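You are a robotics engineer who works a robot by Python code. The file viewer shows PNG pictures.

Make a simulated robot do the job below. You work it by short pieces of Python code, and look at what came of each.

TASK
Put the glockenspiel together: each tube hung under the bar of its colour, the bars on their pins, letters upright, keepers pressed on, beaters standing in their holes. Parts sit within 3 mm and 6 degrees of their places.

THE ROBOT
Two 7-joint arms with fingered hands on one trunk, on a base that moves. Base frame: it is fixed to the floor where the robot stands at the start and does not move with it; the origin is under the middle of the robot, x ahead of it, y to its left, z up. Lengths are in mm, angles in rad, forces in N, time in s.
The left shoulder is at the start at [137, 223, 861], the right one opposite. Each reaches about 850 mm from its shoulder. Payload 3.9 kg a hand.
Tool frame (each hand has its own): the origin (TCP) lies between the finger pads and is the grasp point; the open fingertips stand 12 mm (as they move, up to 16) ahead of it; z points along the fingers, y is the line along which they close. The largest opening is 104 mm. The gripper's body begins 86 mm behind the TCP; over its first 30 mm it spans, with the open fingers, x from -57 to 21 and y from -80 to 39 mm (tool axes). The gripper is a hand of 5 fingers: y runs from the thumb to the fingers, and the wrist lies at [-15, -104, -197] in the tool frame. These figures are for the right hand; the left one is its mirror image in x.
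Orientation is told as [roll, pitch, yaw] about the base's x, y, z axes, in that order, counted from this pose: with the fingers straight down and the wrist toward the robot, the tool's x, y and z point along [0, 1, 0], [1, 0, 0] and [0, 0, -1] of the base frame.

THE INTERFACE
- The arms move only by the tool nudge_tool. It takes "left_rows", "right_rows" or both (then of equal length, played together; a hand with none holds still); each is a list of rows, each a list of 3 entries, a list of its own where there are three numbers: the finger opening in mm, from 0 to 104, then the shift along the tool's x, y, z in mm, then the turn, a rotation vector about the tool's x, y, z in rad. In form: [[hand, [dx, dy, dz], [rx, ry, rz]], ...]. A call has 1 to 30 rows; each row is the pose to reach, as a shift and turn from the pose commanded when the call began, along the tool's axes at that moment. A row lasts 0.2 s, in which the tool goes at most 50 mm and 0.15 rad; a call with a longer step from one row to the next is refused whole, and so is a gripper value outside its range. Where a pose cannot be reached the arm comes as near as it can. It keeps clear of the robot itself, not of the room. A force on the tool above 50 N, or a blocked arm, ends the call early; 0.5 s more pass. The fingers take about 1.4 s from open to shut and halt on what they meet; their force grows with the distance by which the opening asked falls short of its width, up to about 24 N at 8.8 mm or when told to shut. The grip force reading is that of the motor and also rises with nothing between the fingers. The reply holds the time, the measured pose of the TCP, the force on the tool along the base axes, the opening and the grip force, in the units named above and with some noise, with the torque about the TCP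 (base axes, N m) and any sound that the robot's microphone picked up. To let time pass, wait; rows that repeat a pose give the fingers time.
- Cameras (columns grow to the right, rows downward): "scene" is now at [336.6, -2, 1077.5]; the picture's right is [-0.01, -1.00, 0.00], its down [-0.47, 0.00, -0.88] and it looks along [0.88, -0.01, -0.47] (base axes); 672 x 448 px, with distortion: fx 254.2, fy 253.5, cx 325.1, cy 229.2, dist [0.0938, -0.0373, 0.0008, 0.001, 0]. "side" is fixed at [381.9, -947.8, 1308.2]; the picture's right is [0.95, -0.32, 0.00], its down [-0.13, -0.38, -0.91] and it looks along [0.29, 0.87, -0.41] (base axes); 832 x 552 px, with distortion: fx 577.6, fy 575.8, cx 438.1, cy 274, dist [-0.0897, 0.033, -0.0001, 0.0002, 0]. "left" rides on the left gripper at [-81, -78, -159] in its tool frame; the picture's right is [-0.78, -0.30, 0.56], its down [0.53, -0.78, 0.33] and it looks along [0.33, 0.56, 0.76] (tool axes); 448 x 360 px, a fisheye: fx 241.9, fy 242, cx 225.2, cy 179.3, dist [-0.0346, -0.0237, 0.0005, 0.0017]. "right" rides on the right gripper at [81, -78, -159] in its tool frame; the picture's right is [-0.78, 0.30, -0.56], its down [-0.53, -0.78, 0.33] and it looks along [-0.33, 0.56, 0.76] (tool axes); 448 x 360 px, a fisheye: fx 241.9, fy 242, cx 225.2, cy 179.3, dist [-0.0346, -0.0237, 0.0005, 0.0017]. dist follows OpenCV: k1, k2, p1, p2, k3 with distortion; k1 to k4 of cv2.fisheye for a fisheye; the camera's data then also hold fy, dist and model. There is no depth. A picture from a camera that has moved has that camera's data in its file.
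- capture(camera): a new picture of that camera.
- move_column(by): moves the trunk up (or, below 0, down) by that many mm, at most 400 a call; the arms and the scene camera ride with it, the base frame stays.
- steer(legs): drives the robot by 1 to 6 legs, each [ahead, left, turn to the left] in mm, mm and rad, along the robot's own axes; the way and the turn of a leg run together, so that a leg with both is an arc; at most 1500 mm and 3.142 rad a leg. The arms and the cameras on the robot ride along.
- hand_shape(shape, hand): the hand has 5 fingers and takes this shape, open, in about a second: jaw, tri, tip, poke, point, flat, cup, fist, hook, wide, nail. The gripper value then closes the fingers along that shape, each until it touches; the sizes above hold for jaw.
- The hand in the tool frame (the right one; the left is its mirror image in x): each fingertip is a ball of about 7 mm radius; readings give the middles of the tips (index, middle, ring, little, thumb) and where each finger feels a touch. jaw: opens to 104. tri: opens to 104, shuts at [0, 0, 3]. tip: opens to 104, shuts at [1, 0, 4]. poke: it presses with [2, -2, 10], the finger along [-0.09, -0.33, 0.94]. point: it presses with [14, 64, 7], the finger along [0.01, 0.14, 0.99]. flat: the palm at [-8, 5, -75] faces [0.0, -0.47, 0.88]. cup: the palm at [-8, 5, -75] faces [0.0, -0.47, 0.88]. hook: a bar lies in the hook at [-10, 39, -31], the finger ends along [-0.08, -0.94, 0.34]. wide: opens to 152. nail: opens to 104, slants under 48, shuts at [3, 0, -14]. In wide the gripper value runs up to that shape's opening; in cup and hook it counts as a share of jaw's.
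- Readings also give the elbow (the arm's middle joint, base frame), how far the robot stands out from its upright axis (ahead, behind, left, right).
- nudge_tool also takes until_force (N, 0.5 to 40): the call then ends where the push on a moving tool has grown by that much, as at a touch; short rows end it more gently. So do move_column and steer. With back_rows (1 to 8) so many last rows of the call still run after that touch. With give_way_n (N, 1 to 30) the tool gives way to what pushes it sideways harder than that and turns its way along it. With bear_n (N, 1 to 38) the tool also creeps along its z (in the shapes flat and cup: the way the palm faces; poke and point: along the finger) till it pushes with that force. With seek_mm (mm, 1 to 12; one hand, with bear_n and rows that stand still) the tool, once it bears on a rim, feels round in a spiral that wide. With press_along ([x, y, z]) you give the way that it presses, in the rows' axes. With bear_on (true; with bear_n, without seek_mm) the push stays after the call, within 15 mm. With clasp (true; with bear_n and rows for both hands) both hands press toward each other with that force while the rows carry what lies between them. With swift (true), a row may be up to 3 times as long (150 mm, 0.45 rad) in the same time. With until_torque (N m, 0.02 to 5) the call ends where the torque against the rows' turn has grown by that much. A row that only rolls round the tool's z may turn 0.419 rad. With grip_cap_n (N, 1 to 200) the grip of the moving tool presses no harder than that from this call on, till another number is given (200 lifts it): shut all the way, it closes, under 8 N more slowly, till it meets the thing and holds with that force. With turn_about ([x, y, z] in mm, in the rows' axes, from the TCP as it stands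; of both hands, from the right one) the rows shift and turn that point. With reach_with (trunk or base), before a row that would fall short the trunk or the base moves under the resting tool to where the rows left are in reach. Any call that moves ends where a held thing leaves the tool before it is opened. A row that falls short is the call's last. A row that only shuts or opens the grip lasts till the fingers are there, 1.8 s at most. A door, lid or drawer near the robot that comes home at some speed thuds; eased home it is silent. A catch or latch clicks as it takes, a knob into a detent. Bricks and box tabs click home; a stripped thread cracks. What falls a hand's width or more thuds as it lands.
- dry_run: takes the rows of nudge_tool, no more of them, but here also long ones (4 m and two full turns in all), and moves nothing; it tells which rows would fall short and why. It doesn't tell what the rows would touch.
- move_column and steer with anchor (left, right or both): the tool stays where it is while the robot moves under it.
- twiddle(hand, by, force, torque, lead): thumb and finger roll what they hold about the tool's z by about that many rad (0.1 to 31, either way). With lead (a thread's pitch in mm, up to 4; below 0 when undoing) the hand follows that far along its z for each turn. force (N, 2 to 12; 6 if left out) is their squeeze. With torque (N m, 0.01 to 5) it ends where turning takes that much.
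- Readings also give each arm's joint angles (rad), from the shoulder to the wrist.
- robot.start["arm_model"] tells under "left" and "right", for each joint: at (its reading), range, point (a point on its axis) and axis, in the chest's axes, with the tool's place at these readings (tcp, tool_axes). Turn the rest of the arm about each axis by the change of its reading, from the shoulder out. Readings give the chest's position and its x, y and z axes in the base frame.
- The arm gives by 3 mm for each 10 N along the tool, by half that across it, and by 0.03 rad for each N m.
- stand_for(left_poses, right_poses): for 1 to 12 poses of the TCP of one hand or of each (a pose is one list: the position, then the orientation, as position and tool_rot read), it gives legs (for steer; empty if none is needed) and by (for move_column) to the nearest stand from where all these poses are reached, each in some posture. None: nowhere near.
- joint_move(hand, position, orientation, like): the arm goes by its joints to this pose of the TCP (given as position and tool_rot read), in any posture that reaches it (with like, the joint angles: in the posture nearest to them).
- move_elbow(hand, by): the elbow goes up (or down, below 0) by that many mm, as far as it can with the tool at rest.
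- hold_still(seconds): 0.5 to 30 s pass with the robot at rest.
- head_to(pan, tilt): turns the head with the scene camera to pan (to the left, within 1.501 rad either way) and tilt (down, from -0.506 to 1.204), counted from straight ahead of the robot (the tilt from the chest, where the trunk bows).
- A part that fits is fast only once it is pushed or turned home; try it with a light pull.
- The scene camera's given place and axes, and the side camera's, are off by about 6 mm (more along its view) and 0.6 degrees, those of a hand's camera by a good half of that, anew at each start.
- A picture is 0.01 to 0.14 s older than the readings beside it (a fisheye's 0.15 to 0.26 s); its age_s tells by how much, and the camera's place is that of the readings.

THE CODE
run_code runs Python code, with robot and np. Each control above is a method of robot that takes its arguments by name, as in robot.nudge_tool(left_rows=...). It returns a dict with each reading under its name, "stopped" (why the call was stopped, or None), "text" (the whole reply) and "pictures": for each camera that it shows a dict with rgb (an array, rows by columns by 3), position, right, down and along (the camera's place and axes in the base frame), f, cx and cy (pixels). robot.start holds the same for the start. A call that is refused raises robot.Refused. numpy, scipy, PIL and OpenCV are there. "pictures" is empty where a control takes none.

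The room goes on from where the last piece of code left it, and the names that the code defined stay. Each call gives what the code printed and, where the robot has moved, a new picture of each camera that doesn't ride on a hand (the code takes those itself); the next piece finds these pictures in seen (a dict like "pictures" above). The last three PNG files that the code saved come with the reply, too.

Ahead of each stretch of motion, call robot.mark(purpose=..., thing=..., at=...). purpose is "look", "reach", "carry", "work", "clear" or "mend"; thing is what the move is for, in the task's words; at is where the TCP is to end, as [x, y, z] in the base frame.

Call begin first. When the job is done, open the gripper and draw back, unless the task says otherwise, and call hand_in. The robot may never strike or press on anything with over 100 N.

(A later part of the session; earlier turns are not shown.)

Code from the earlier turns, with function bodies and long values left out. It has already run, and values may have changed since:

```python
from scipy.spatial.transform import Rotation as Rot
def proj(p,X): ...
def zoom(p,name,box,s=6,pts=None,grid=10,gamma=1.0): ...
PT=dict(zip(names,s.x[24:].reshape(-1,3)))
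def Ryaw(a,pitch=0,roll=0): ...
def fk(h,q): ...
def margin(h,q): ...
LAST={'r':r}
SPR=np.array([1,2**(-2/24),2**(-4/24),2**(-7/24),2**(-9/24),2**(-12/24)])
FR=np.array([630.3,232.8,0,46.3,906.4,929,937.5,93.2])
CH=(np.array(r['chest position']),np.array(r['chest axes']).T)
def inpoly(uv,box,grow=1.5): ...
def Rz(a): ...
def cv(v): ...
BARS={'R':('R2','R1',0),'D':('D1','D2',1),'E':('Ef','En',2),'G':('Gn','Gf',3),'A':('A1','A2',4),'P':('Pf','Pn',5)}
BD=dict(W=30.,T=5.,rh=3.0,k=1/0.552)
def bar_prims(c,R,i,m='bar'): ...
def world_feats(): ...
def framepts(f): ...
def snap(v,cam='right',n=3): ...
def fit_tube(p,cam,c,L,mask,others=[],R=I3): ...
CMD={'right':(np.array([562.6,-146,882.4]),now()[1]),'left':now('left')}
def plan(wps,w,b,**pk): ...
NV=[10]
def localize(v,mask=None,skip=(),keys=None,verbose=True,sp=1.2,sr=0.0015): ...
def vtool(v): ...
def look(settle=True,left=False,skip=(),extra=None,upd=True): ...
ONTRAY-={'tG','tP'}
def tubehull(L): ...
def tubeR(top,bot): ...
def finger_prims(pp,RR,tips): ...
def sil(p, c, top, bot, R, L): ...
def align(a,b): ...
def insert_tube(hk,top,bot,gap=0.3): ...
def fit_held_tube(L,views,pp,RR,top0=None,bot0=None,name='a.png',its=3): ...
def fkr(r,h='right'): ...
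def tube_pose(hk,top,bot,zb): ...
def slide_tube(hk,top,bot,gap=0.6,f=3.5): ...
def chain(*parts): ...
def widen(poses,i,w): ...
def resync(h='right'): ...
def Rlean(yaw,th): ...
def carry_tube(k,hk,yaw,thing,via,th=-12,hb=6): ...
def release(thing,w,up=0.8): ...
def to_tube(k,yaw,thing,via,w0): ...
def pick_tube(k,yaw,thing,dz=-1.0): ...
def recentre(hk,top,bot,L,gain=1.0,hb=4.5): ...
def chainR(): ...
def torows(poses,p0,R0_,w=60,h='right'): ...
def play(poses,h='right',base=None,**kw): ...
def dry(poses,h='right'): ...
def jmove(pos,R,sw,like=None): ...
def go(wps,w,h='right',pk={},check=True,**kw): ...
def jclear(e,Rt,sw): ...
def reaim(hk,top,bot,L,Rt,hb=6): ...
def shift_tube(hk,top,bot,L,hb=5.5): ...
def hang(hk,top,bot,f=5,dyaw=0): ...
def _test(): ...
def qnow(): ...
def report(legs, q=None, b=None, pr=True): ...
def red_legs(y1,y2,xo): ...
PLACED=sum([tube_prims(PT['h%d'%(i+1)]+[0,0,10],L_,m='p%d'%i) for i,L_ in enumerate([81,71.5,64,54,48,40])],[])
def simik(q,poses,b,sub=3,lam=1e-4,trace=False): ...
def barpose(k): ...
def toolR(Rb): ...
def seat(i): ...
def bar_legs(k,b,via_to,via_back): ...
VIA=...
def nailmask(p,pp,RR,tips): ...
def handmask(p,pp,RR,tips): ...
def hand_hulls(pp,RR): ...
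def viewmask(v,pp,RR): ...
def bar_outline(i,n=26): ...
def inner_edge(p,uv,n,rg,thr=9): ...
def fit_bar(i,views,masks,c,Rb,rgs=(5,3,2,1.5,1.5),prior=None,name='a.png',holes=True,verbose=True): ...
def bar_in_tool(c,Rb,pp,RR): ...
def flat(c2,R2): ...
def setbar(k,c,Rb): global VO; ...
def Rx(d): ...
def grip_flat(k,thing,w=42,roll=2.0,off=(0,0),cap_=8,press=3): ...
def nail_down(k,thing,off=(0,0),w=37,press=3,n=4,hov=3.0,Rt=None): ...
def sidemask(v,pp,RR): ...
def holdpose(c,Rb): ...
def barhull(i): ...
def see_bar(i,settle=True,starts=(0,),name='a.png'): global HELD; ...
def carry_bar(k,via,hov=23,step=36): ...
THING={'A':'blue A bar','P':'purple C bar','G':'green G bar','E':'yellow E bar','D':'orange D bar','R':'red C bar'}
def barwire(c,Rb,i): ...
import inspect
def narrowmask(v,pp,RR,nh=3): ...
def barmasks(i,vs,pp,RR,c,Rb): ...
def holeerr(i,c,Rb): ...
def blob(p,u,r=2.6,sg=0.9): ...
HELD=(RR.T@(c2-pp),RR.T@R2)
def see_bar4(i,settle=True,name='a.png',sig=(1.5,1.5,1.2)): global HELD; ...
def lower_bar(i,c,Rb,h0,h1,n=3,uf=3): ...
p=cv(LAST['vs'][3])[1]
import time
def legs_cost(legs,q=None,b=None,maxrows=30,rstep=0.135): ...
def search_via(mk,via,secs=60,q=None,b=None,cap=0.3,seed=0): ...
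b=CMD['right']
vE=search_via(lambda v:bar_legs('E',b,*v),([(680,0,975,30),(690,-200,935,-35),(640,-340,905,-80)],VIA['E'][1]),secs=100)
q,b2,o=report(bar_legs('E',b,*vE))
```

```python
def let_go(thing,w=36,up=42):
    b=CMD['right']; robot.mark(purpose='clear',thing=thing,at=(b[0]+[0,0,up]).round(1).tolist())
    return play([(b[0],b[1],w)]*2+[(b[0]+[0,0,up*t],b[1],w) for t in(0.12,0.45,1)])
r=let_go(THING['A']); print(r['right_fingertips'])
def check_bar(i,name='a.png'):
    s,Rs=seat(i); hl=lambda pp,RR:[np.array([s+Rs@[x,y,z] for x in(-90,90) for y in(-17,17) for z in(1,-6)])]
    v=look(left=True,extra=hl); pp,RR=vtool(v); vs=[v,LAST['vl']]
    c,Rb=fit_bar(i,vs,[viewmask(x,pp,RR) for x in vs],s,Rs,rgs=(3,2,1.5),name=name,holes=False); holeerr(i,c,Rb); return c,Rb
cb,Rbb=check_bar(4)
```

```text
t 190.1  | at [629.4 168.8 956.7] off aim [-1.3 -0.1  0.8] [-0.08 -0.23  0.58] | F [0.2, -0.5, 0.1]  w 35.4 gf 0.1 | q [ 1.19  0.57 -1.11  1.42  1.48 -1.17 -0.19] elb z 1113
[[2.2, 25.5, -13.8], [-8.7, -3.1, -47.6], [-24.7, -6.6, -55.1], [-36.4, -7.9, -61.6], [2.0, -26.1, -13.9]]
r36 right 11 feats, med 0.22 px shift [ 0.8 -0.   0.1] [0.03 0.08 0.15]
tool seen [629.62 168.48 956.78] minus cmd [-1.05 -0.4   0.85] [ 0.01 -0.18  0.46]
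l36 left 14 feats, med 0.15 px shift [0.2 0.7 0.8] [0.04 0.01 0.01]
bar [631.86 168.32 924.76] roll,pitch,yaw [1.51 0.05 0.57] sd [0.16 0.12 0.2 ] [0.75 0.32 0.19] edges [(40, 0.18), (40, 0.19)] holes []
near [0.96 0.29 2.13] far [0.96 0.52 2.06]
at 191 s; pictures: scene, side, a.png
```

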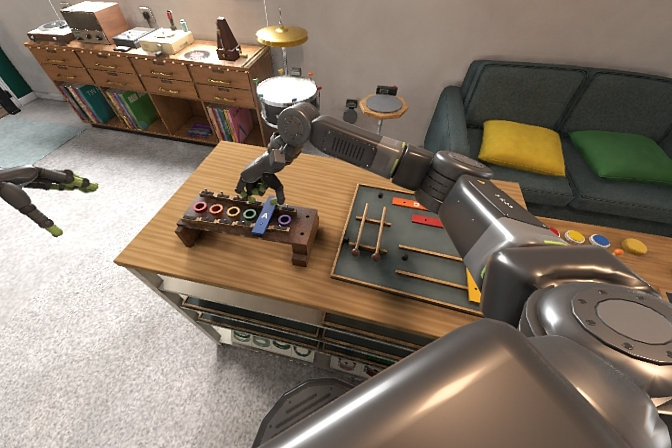

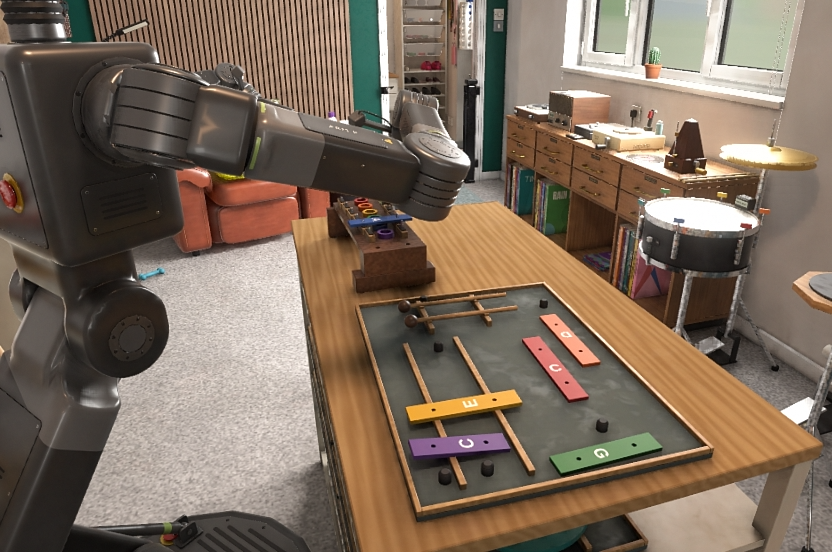

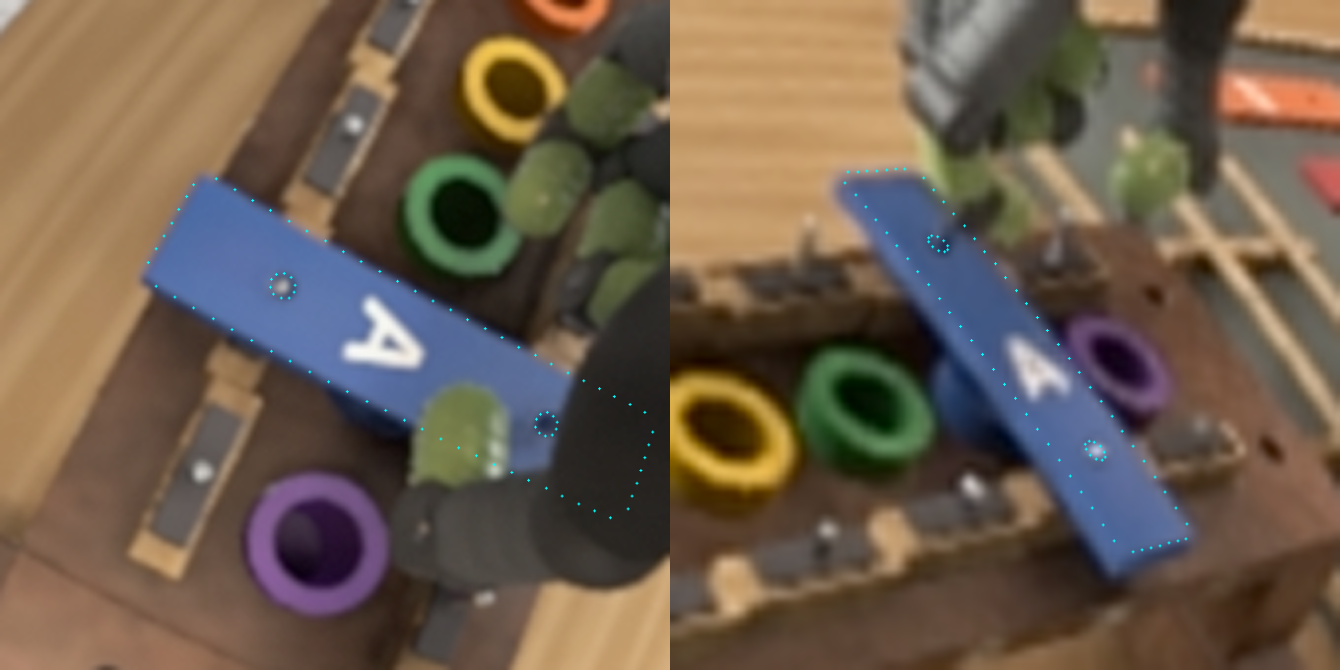

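```python
p=snap('d37','side',n=6); u=proj(p,cb)[0].astype(int); zoom(p,'a.png',(u[0]-45,u[1]-30,u[0]+45,u[1]+30),12)
p=cv('l36')[1]; u=proj(p,cb)[0].astype(int); zoom(p,'b.png',(u[0]-70,u[1]-40,u[0]+40,u[1]+45),11)
```

```text
at 191 s; pictures: a.png, b.png
```

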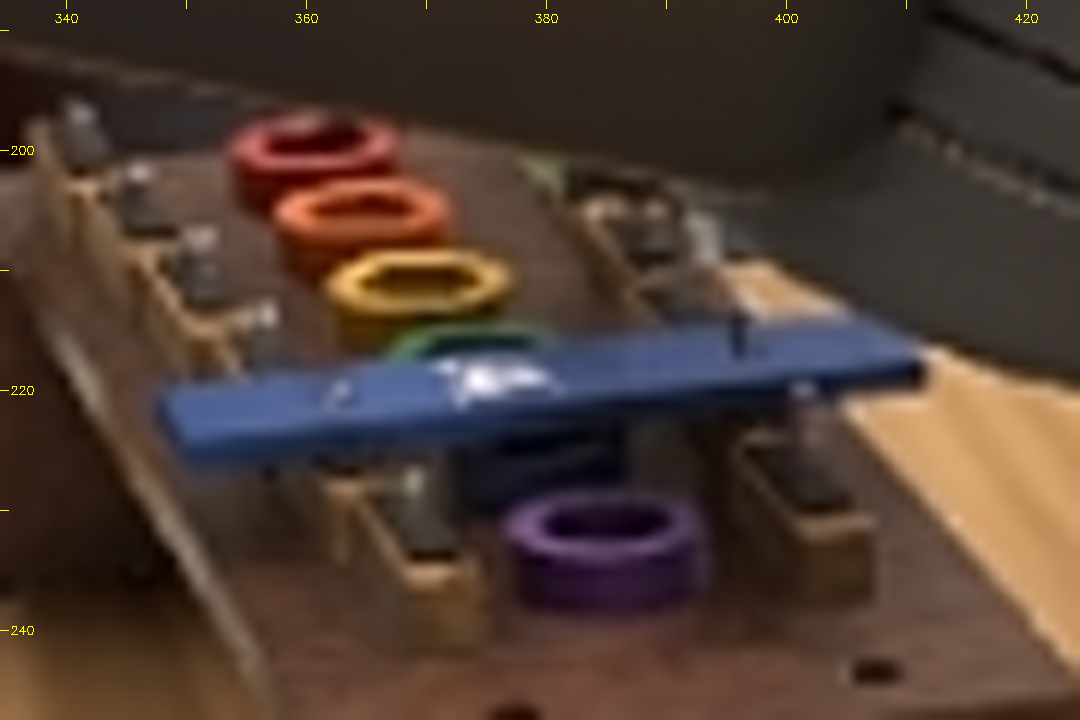

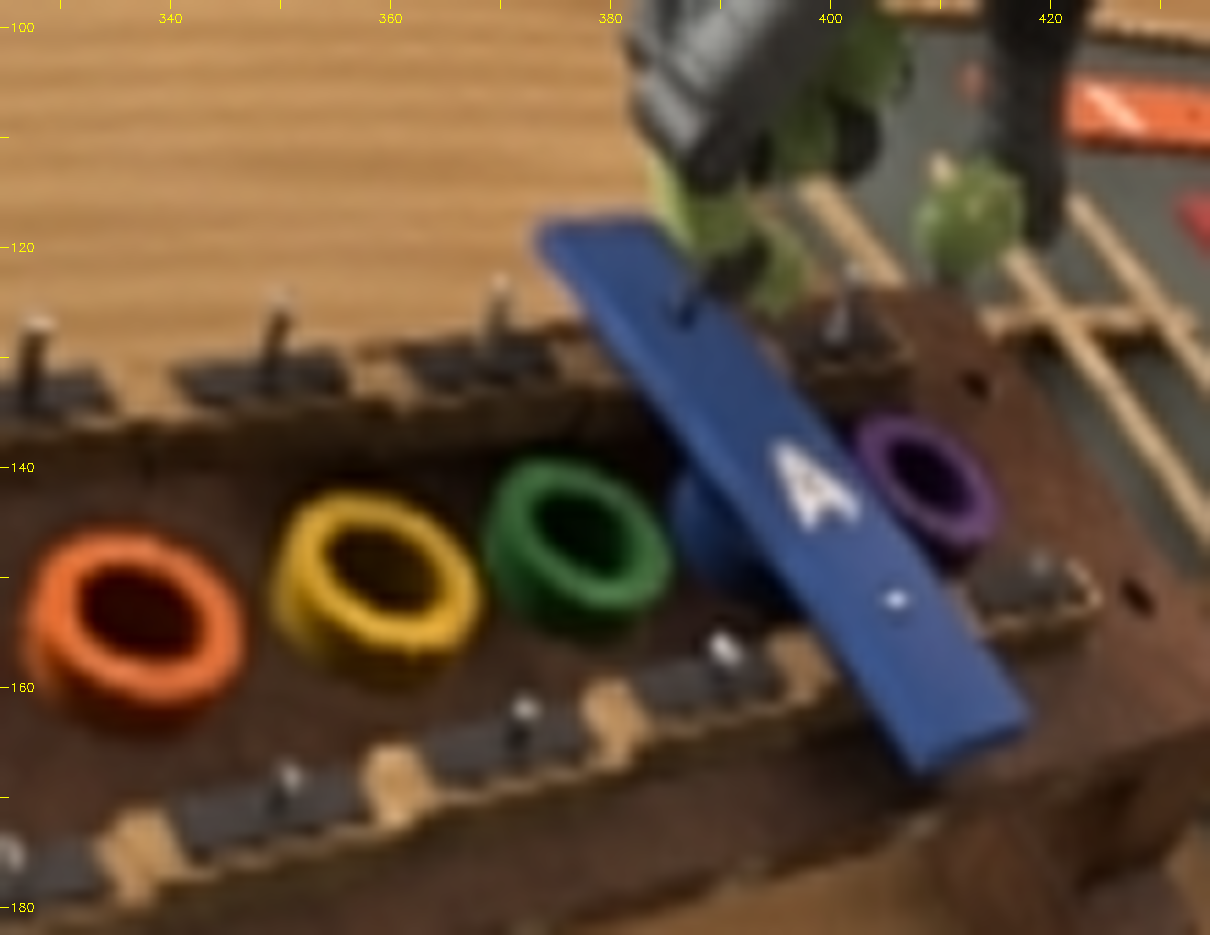

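```python
SEAT=np.array([0.6,0.3,2.1])
def seat(i): return PT['h%d'%(i+1)]+[0,0,FR[5]+BD['T']]+SEAT,Rz(FR[2])
def holeerr(i,c,Rb):
    s=FR[7]*SPR[i]/2
    e=[c+Rb@[sg*s,0,-BD['T']]-PT[k+str(i+1)]-SEAT for sg,k in((-1,'n'),(1,'f'))]; print('near',e[0].round(2),'far',e[1].round(2)); return e
BARSON={4:(cb,Rbb)}; PLACED+=bar_prims(cb,Rbb,4,m='bar4')
GONE={'n5','f5','h5'}
_wf=world_feats
def world_feats(): return {k:v for k,v in _wf().items() if k not in GONE}
def to_bar(k,via,w=37,hov=14,lift=15,rstep=0.135):
    c,Rb=barpose(k); Rt=toolR(Rb); b=CMD['right']; V=lambda l:[(np.array(x[:3],float),Ryaw(x[3])) for x in l]
    wps=([(b[0]+[0,0,lift],b[1])] if lift else [])+V(via)+[(c+[0,0,hov+32],Rt),(c+[0,0,hov],Rt)]
    report([(k,wps)]); ps=plan(wps,w,b,blend=30,rstep=rstep)
    if len(ps)>30: ps=plan(wps,w,b,blend=30,rstep=rstep,n=30)
    d=dry(ps); print(len(ps),d); return ps
ps=to_bar('E',[(680,30,975,30),(705,-170,935,-35),(655,-320,900,-83)],w=36)
print(np.round([p[0] for p in ps]).tolist())
```

```text
E        rows 30 err 0.1 margin 0.05 (j6) maxstep 0.17 elbow z 1116..1218 end 1208 q [ 0.56  1.58 -1.15  2.1   1.1  -1.68  2.93]
28 every row is in reach
[[630.0, 167.0, 966.0], [633.0, 158.0, 972.0], [640.0, 141.0, 972.0], [646.0, 124.0, 973.0], [652.0, 108.0, 973.0], [658.0, 91.0, 974.0], [664.0, 74.0, 974.0], [670.0, 58.0, 974.0], [676.0, 41.0, 975.0], [681.0, 22.0, 973.0], [684.0, -1.0, 969.0], [687.0, -25.0, 964.0], [690.0, -48.0, 959.0], [693.0, -71.0, 955.0], [696.0, -94.0, 950.0], [698.0, -118.0, 945.0], [701.0, -141.0, 941.0], [704.0, -164.0, 936.0], [699.0, -188.0, 931.0], [691.0, -212.0, 925.0], [683.0, -235.0, 920.0], [675.0, -259.0, 914.0], [667.0, -283.0, 909.0], [660.0, -306.0, 903.0], [644.0, -333.0, 897.0], [619.0, -363.0, 889.0], [613.0, -371.0, 868.0],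 [613.0, -371.0, 856.0]]
at 191 s; pictures: scene, side
```

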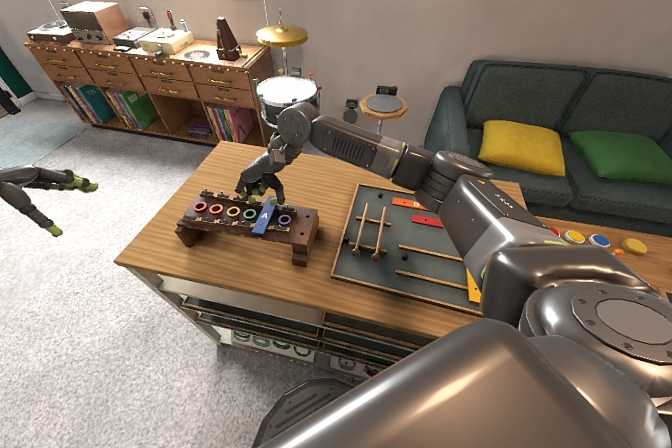

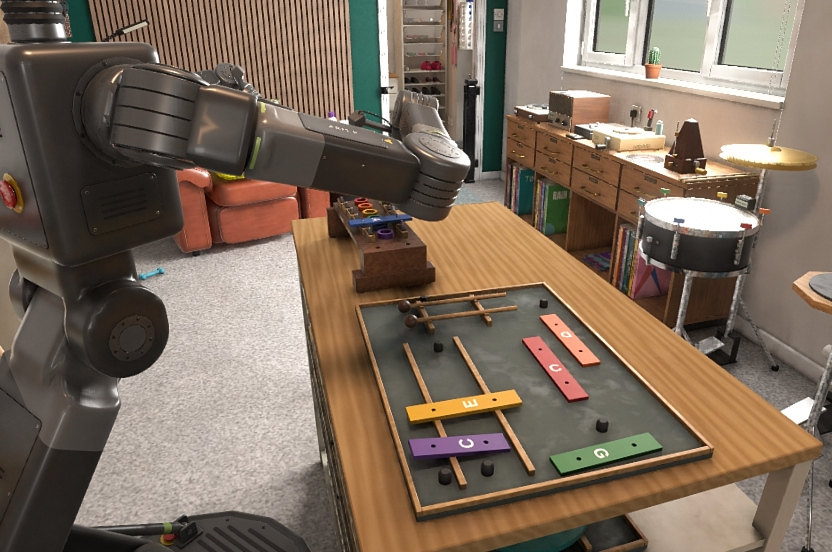

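```python
ps=to_bar('E',[(680,30,975,30),(705,-170,935,-35),(655,-320,900,-83)],w=36,hov=5)
cE,RE=barpose('E'); robot.mark(purpose='reach',thing='yellow E bar',at=(cE-[0,0,13]).round(1).tolist())
r=play(ps)
v=look(); pp,RR=vtool(v)
snap('d38','side'); localize('d38',viewmask('d38',pp,RR))
def traymasks(vs,pp,RR): return [viewmask(x,pp,RR) if cv(x)[0]=='right' else narrowmask(x,pp,RR,4) for x in vs]
c2,R2=fit_bar(2,[v,'d38'],traymasks([v,'d38'],pp,RR),cE,RE,rgs=(3,2,1.5)); print(c2-cE); print(THING)
```

```text
E        rows 30 err 0.1 margin 0.05 (j6) maxstep 0.17 elbow z 1116..1214 end 1203 q [ 0.54  1.57 -1.16  2.09  1.08 -1.67  2.94]
28 every row is in reach
t 197.3  | at [ 612.5 -368.9  846.4] off aim [-0.   2.1 -0.4] [ 0.33 -0.01  0.13] | F [1.4, -0.3, 1.3]  w 35.5 gf 0.1 | q [ 0.54  1.59 -1.15  2.11  1.09 -1.66  2.94] elb z 1207
r37 right 7 feats, med 0.07 px shift [ 1.  -0.9  1.9] [-0.02 -0.03  0.04]
tool seen [ 614.36 -369.19  847.65] minus cmd [1.8  1.9  0.88] [ 0.38 -0.06  0.12]
d38 side 14 feats, med 0.07 px shift [-0.2  0.2 -0.2] [-0.01  0.02 -0.02]
bar [ 612.81 -371.27  841.9 ] roll,pitch,yaw [  0.37  -0.06 176.39] sd [0.1  0.1  0.11] [0.47 0.14 0.15] edges [(30, 0.18), (43, 0.1)] holes [('r37', -1, [-0.1, -0.4]), ('d38', -1, [0.3, -0.0]), ('d38', 1, [-0.4, -0.1])]
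[ 0.24 -0.18  0.12]
{'A': 'blue A bar', 'P': 'purple C bar', 'G': 'green G bar', 'E': 'yellow E bar', 'D': 'orange D bar', 'R': 'red C bar'}
at 198 s; pictures: scene, side, a.png
```

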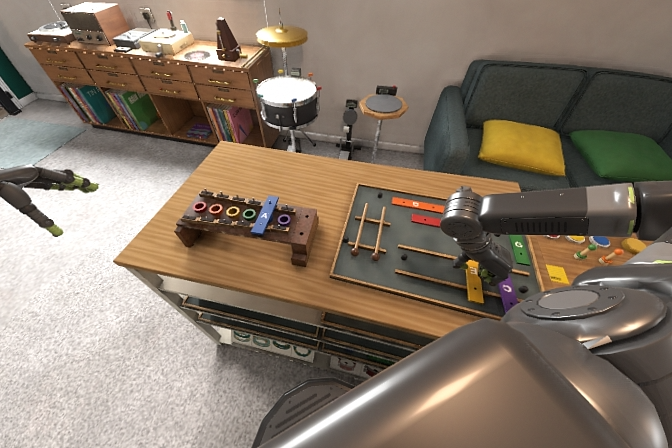

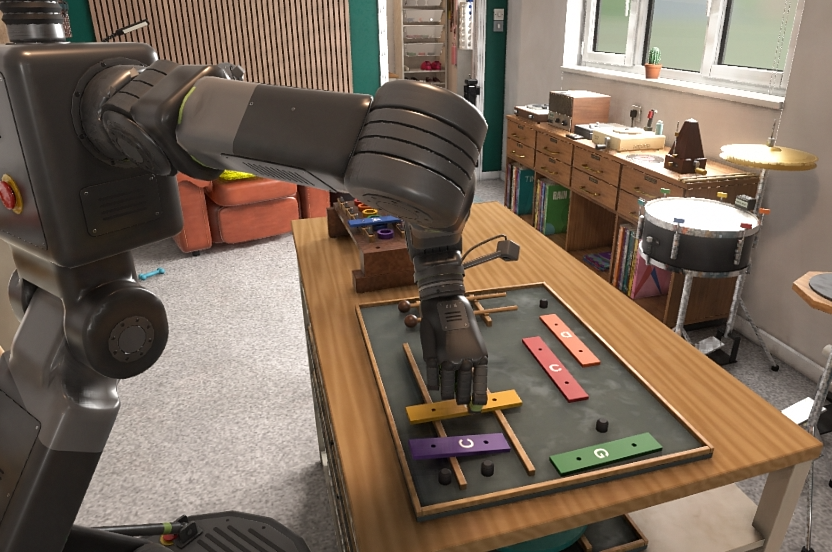

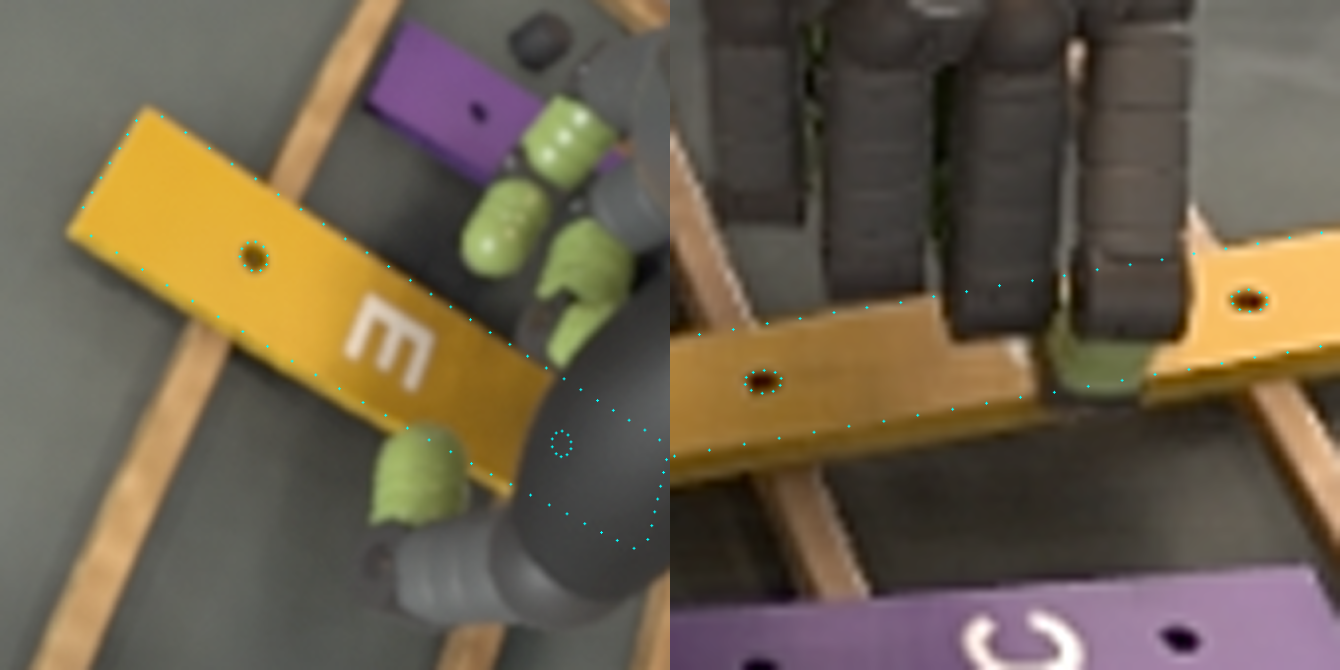

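```python
setbar('E',c2,R2); cE,RE=barpose('E'); Rt=toolR(RE); b=CMD['right']
a_=cE-Rt@[0.2,-0.6,-14.5]; H_=b[0][2]-a_[2]
play([(a_+[0,0,H_*t],Rt,36) for t in(0.6,0.2,0)],until_force=4)
v=look(); print('tool minus goal',(vtool(v)[0]-a_).round(2))
p=cv(v)[1]; zoom(p,'a.png',(130,70,330,250),5)
```

```text
t 199.0  | at [ 610.9 -372.3  826.7] off aim [-1.6 -0.4 -0.7] [-0.11  0.01  0.1 ] | F [-0.3, 1.0, 0.7]  w 35.5 gf 0.1 | q [ 0.51  1.55 -1.17  2.08  1.05 -1.64  2.96] elb z 1196
r38 right 7 feats, med 0.14 px shift [ 1.8 -0.7  0.7] [-0.08 -0.03  0.01]
tool seen [ 613.   -372.    827.44] minus cmd [ 0.45 -0.14  0.04] [-0.04 -0.01  0.07]
tool minus goal [ 0.45 -0.14  0.04]
at 200 s; pictures: scene, side, a.png
```

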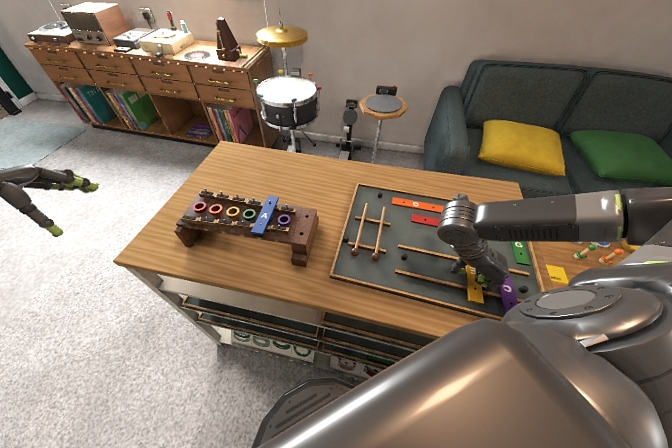

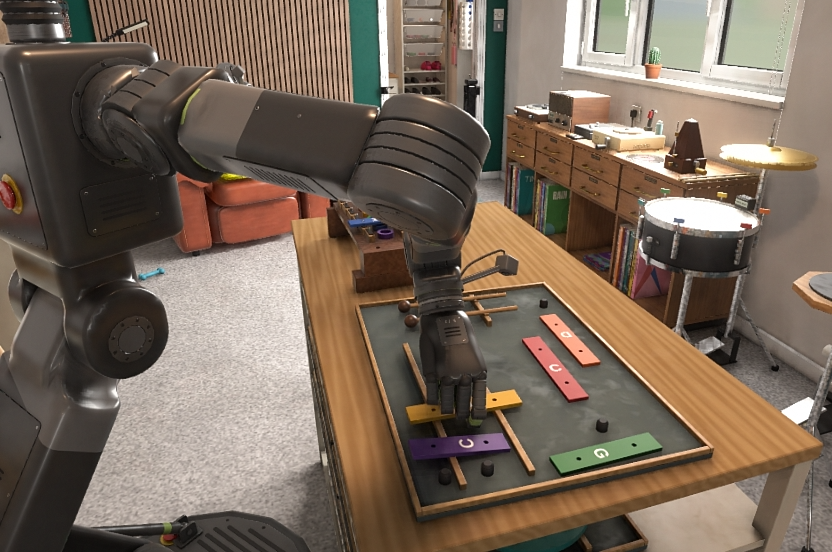

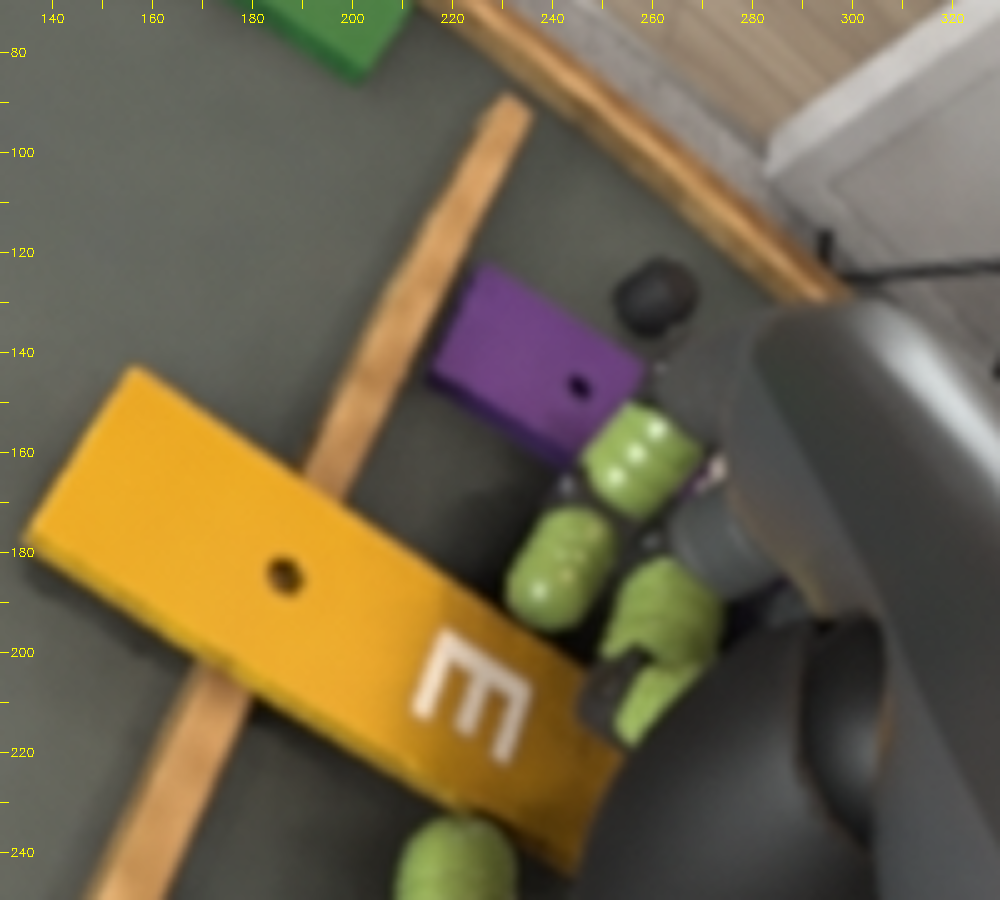

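```python
def see_held(i,h0,name='a.png',side=True,sig=(2.5,2,2),starts=(0,-7)):
    global HELD
    HELD=h0; v=look(extra=barhull(i)); pp,RR=vtool(v); vs=[v]; ms=[viewmask(v,pp,RR)]
    for cam,nm in(('side','d%d'%(100+NV[0])),):
        snap(nm,cam); M=viewmask(nm,pp,RR); H,W=M.shape
        for hull in barhull(i)(pp,RR): M|=inpoly(proj(cv(nm)[1],hull),np.array([0,0,W,H]),1)
        localize(nm,M,verbose=False); vs.append(nm); ms.append(narrowmask(nm,pp,RR,4))
    pri=lambda c2,R2:(RR.T@(c2-pp)-h0[0])/sig
    for j,dp in enumerate(starts):
        c,Rb=fit_bar(i,vs,ms,pp+RR@h0[0],RR@h0[1]@Rot.from_euler('y',dp,degrees=True).as_matrix(),rgs=(5,3,2,1.5,1.5),prior=pri,name='abc'[j]+'.png'); print('in hand',bar_in_tool(c,Rb,pp,RR)); CAND.append((RR.T@(c-pp),RR.T@Rb))
    HELD=CAND[-len(starts)]; return c,Rb
CAND=[]
b=CMD['right']; h0=(b[1].T@(cE-b[0]),b[1].T@RE)
r=play([(b[0],b[1],0)]*3,grip_cap_n=8); print(r['right_fingertips'])
ONTRAY.discard('E'); robot.mark(purpose='carry',thing=THING['E'],at=(seat(2)[0]-[0,0,13]).round(1).tolist())
r=play([(b[0]+[0,0,z],b[1],0) for z in(5,13,22)]); print(r['right_fingertips'])
see_held(2,h0)
```

```text
t 201.2  | at [ 610.8 -372.3  827.1] off aim [-2.2 -0.3 -0.3] [-0.08 -0.    0.07] | F [-1.2, 0.4, 0.0] [-0.09, -0.09, -0.04] w 24.0 gf 8.2 | q [ 0.51  1.55 -1.17  2.08  1.05 -1.64  2.96] elb z 1196
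    ['right_touch: [[2.7, 13.9, -13.5], -, -, -, [3.0, -16.8, -15.1]]']
[[3.3, 18.9, -13.5], [-9.4, -3.0, -56.1], [-25.1, -6.0, -64.1], [-35.9, -6.8, -69.0], [3.4, -21.0, -15.0]]
t 202.2  | at [ 612.1 -372.   849.3] off aim [-0.9 -0.  -0.2] [-0.2  -0.01  0.1 ] | F [0.3, 0.0, 0.1]  w 23.8 gf 8.2 | q [ 0.53  1.59 -1.14  2.12  1.09 -1.67  2.94] elb z 1206
    ['right_touch: [[3.4, 14.2, -14.4], -, -, -, [2.9, -15.9, -14.3]]']
[[3.2, 18.6, -12.8], [-8.9, -2.2, -59.2], [-25.1, -5.6, -64.6], [-37.8, -6.3, -70.9], [3.6, -20.8, -14.3]]
r39 right 6 feats, med 0.12 px shift [1.3 0.7 0.4] [-0.08 -0.08  0.04]
tool seen [ 614.33 -371.54  848.98] minus cmd [ 1.33  0.46 -0.46] [-0.12 -0.04  0.02]
bar [ 614.95 -371.17  863.06] roll,pitch,yaw [  0.89   0.42 175.83] sd [0.11 0.21 0.2 ] [0.54 0.2  0.25] edges [(21, 0.17), (35, 0.21)] holes [('r39', -1, [0.3, -0.4])]
in hand (array([  0.59,  -0.37, -14.08]), array([ 0.73,  0.41, -0.64]))
bar [ 615.67 -369.86  862.52] roll,pitch,yaw [ 22.95  -6.41 172.2 ] sd [0.15 0.24 0.26] [1.05 0.21 0.31] edges [(28, 0.26), (23, 0.42)] holes []
in hand (array([  1.23,  -1.72, -13.54]), array([22.79, -6.42, -4.26]))
at 203 s; pictures: scene, side, a.png, b.png
```

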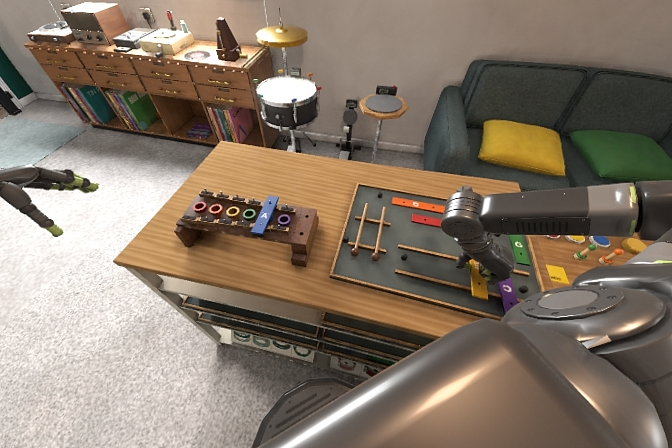

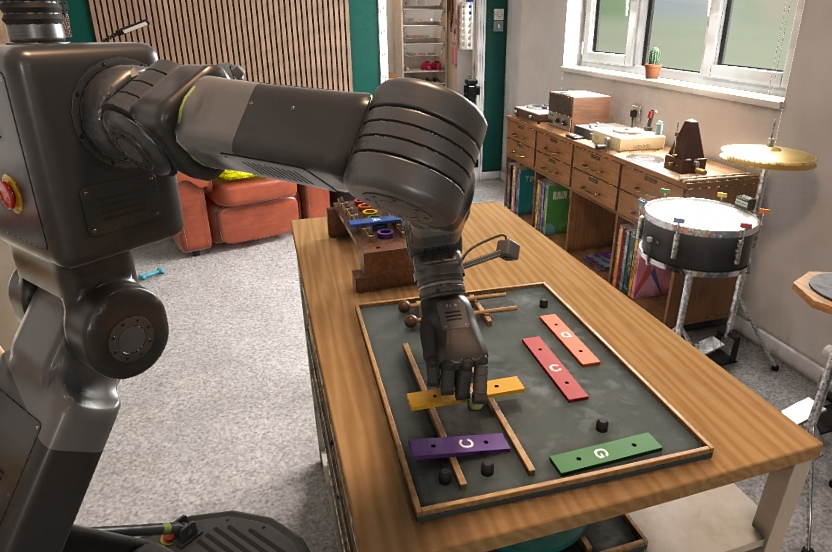

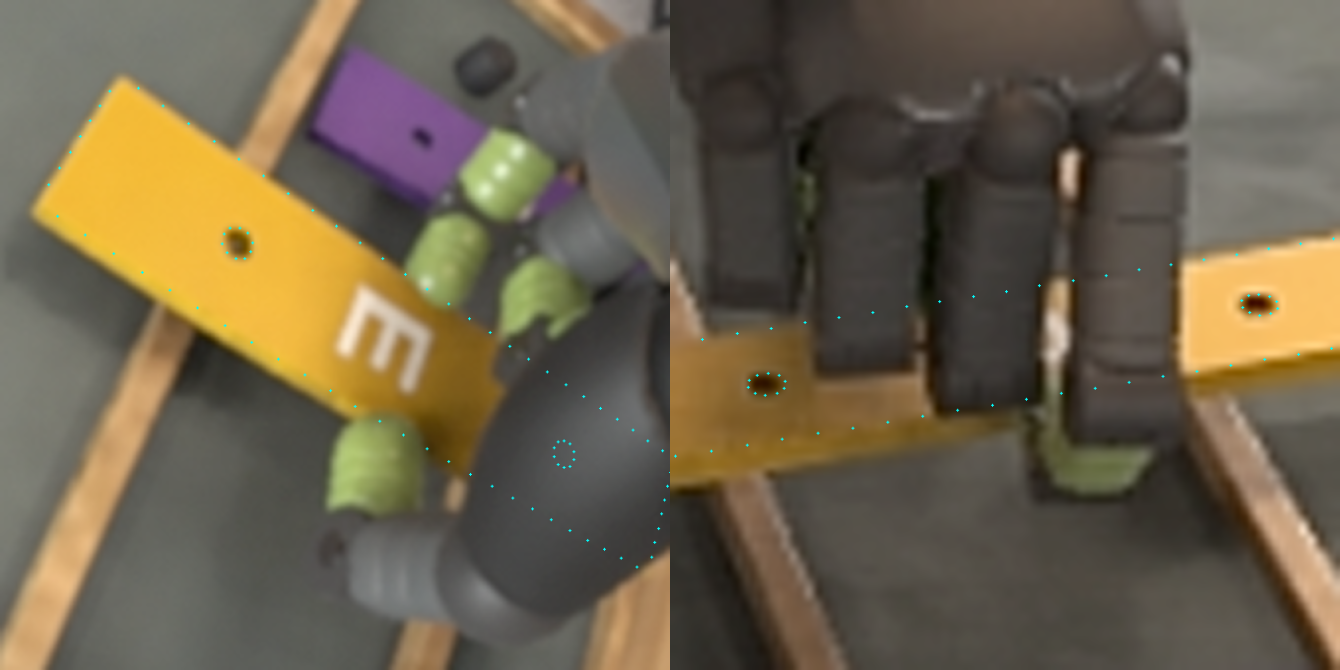

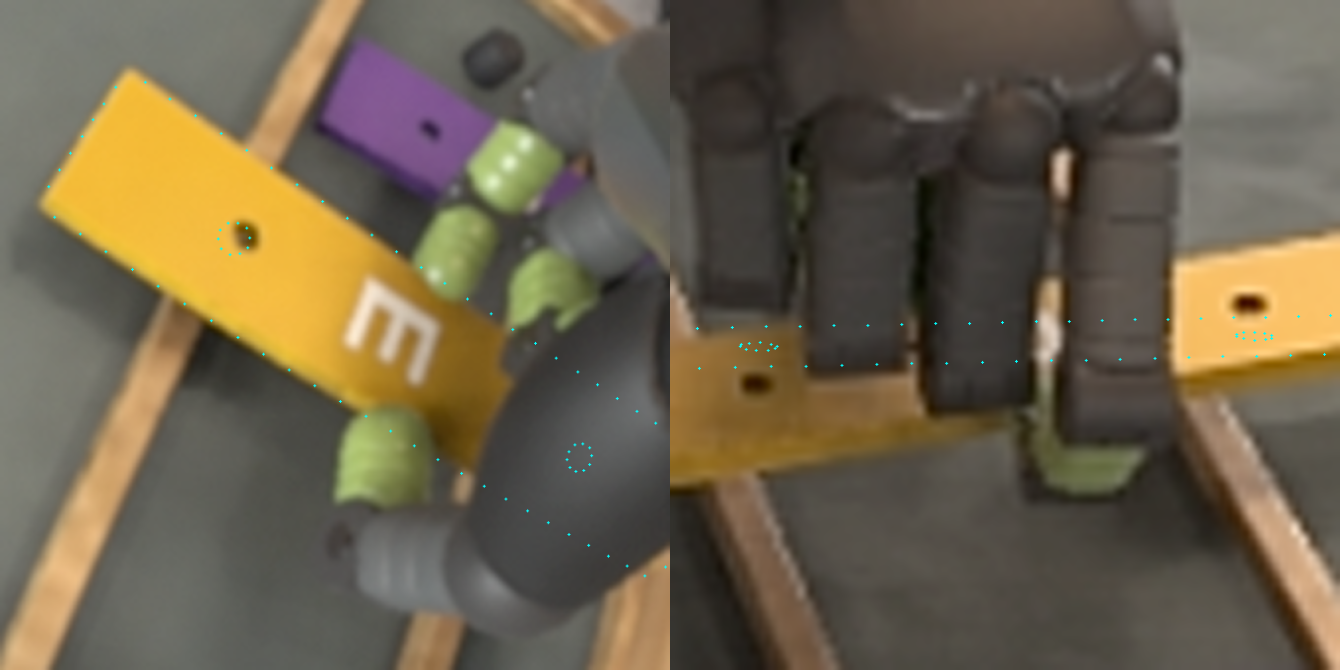

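```python
def carry_bar(k,via,hov=21,step=38,rstep=0.135,lift=25,run=True):
    i=BARS[k][2]; s,Rs=seat(i); b=CMD['right']; a,Rt=holdpose(s+[0,0,hov],Rs); tilt=toolR(Rs).T@Rt
    wps=[(b[0]+[0,0,lift],b[1])]+[(np.array(x[:3],float),Ryaw(x[3])@tilt) for x in via]+[(a+[0,-20,26],Rt),(a+[0,0,16],Rt),(a,Rt)]
    q,_,o=report([(k,wps)]); ps=plan(wps,0,b,blend=30,step=step,rstep=rstep)
    if len(ps)>30: ps=plan(wps,0,b,blend=30,n=30,step=step,rstep=rstep)
    d=dry(ps); print(len(ps),d); assert d.startswith('every'),d
    if not run: return ps
    robot.mark(purpose='carry',thing=THING[k],at=holdpose(s,Rs)[0].round(1).tolist()); return play(ps)
HELD=CAND[0]
r=carry_bar('E',[(655,-320,905,-80),(708,-165,950,-30),(680,30,980,35)])
cb,Rbb=see_bar4(2)
```

```text
E        rows 30 err 0.1 margin 0.07 (j6) maxstep 0.18 elbow z 1110..1212 end 1110 q [ 1.22  0.29 -1.18  1.14  1.25 -1.04 -0.2 ]
28 right hand would fall short: row 26 (row 26: joint 2 at its end (1 is at the shoulder); short by 19.0 mm and 3.613 rad; another posture of the arm reaches the last pose; with reach_with the robot looks for a place from which the rows are in reach)
Traceback (most recent call last):
  File "code102", line 10, in <module>
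    r=carry_bar('E',[(655,-320,905,-80),(708,-165,950,-30),(680,30,980,35)])
  File "code102", line 6, in carry_bar
    d=dry(ps); print(len(ps),d); assert d.startswith('every'),d
                                        ~~~~~~~~~~~~^^^^^^^^^
AssertionError: right hand would fall short: row 26 (row 26: joint 2 at its end (1 is at the shoulder); short by 19.0 mm and 3.613 rad; another posture of the arm reaches the last pose; with reach_with the robot looks for a place from which the rows are in reach)
at 203 s; pictures: scene, side
```

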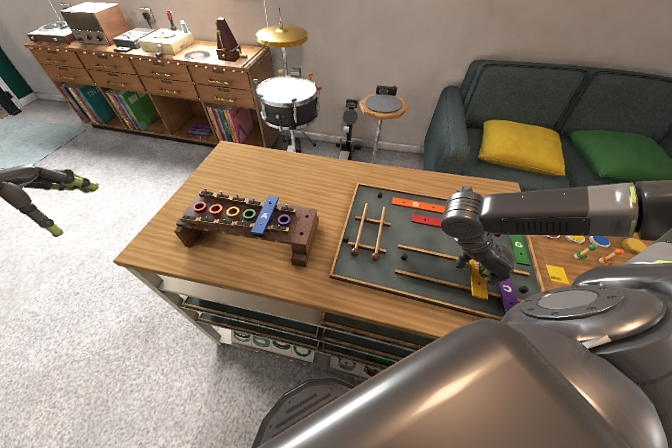

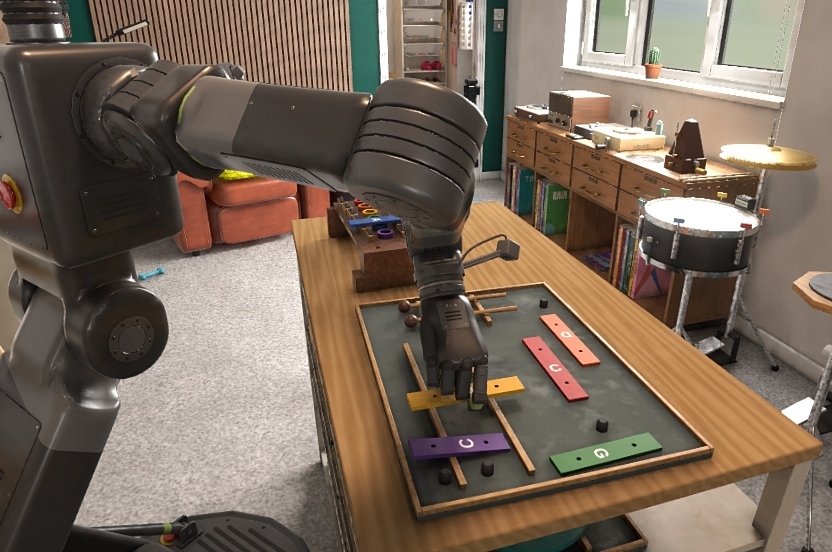

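```python
_tr=torows
def torows(poses,p0,R0_,w=60,h='right'):
    rows=_tr(poses,p0,R0_,w,h); prev=np.zeros(3)
    for r_ in rows:
        v=np.array(r_[2]); n=np.linalg.norm(v)
        if n>2:
            alt=v*(1-2*np.pi/n)
            if np.linalg.norm(alt-prev)<np.linalg.norm(v-prev): v=alt
        r_[2]=v.round(5).tolist(); prev=v
    return rows
ps=carry_bar('E',[(655,-320,905,-80),(708,-165,950,-30),(680,30,980,35)],run=False)
print([r_[2] for r_ in torows(ps,*CMD['right'])][-5:])
```

```text
E        rows 30 err 0.1 margin 0.07 (j6) maxstep 0.18 elbow z 1110..1212 end 1110 q [ 1.22  0.29 -1.18  1.14  1.25 -1.04 -0.2 ]
28 every row is in reach
[[-0.00821, -0.01604, -2.95853], [-0.01018, -0.01603, -3.09148], [-0.01201, -0.01596, -3.20724], [-0.01223, -0.01596, -3.22109], [-0.01223, -0.01596, -3.22109]]
at 203 s; pictures: scene, side
```

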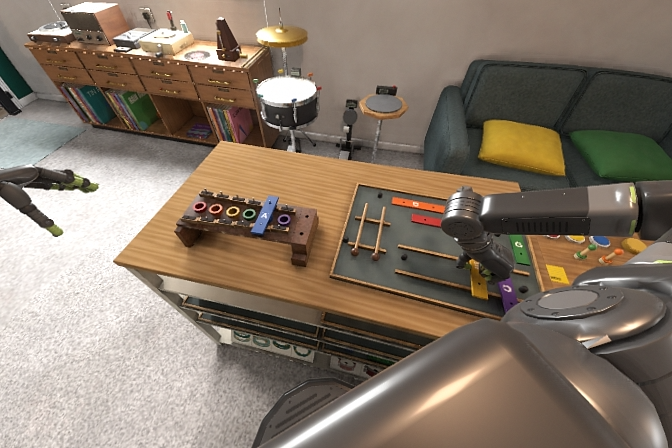

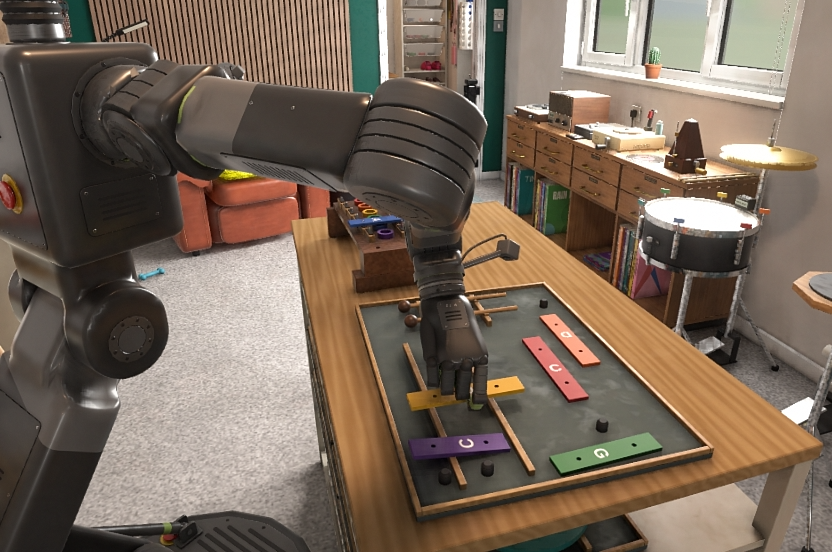

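```python
r=carry_bar('E',[(655,-320,905,-80),(708,-165,950,-30),(680,30,980,35)])
cb,Rbb=see_bar4(2)
```

```text
E        rows 30 err 0.1 margin 0.07 (j6) maxstep 0.18 elbow z 1110..1212 end 1110 q [ 1.22  0.29 -1.18  1.14  1.25 -1.04 -0.2 ]
28 every row is in reach
t 209.4  | at [627.6 261.7 930.4] off aim [-4.  -0.9 -1.3] [-0.26  0.3  -0.1 ] | F [0.2, 0.2, -0.7]  w 23.8 gf 7.9 | q [ 1.23  0.32 -1.19  1.2   1.24 -1.05 -0.15] elb z 1106
    ['right_touch: [[3.7, 14.4, -13.5], -, -, -, [3.6, -15.6, -13.9]]']
r40 right 6 feats, med 0.14 px shift [-0.3 -1.1 -0.4] [-0.05  0.04  0.13]
tool seen [627.01 261.59 929.92] minus cmd [-4.54 -1.04 -1.78] [-0.26  0.33 -0.25]
l40 left 9 feats, med 0.17 px shift [-0.1  0.6  0.8] [0.02 0.01 0.01]
bar [626.69 261.44 944.1 ] roll,pitch,yaw [-1.02  0.76  0.26] sd [0.1  0.22 0.29] [0.48 0.32 0.26] edges [(29, 0.2), (19, 0.29), (35, 0.12), (27, 0.19)] holes [('r40', -1, [0.0, -0.1]), ('l40', -1, [-0.6, -0.0]), ('s140', -1, [-0.2, -0.1])]
head blobs [(-1, array([0.16, 0.05]))]
in hand (array([  0.31,  -0.39, -14.18]), array([-0.03,  0.84, -0.52]))
near [-4.24 -0.99 19.89] far [-4.24 -1.17 18.78]
at 210 s; pictures: scene, side, a.png
```

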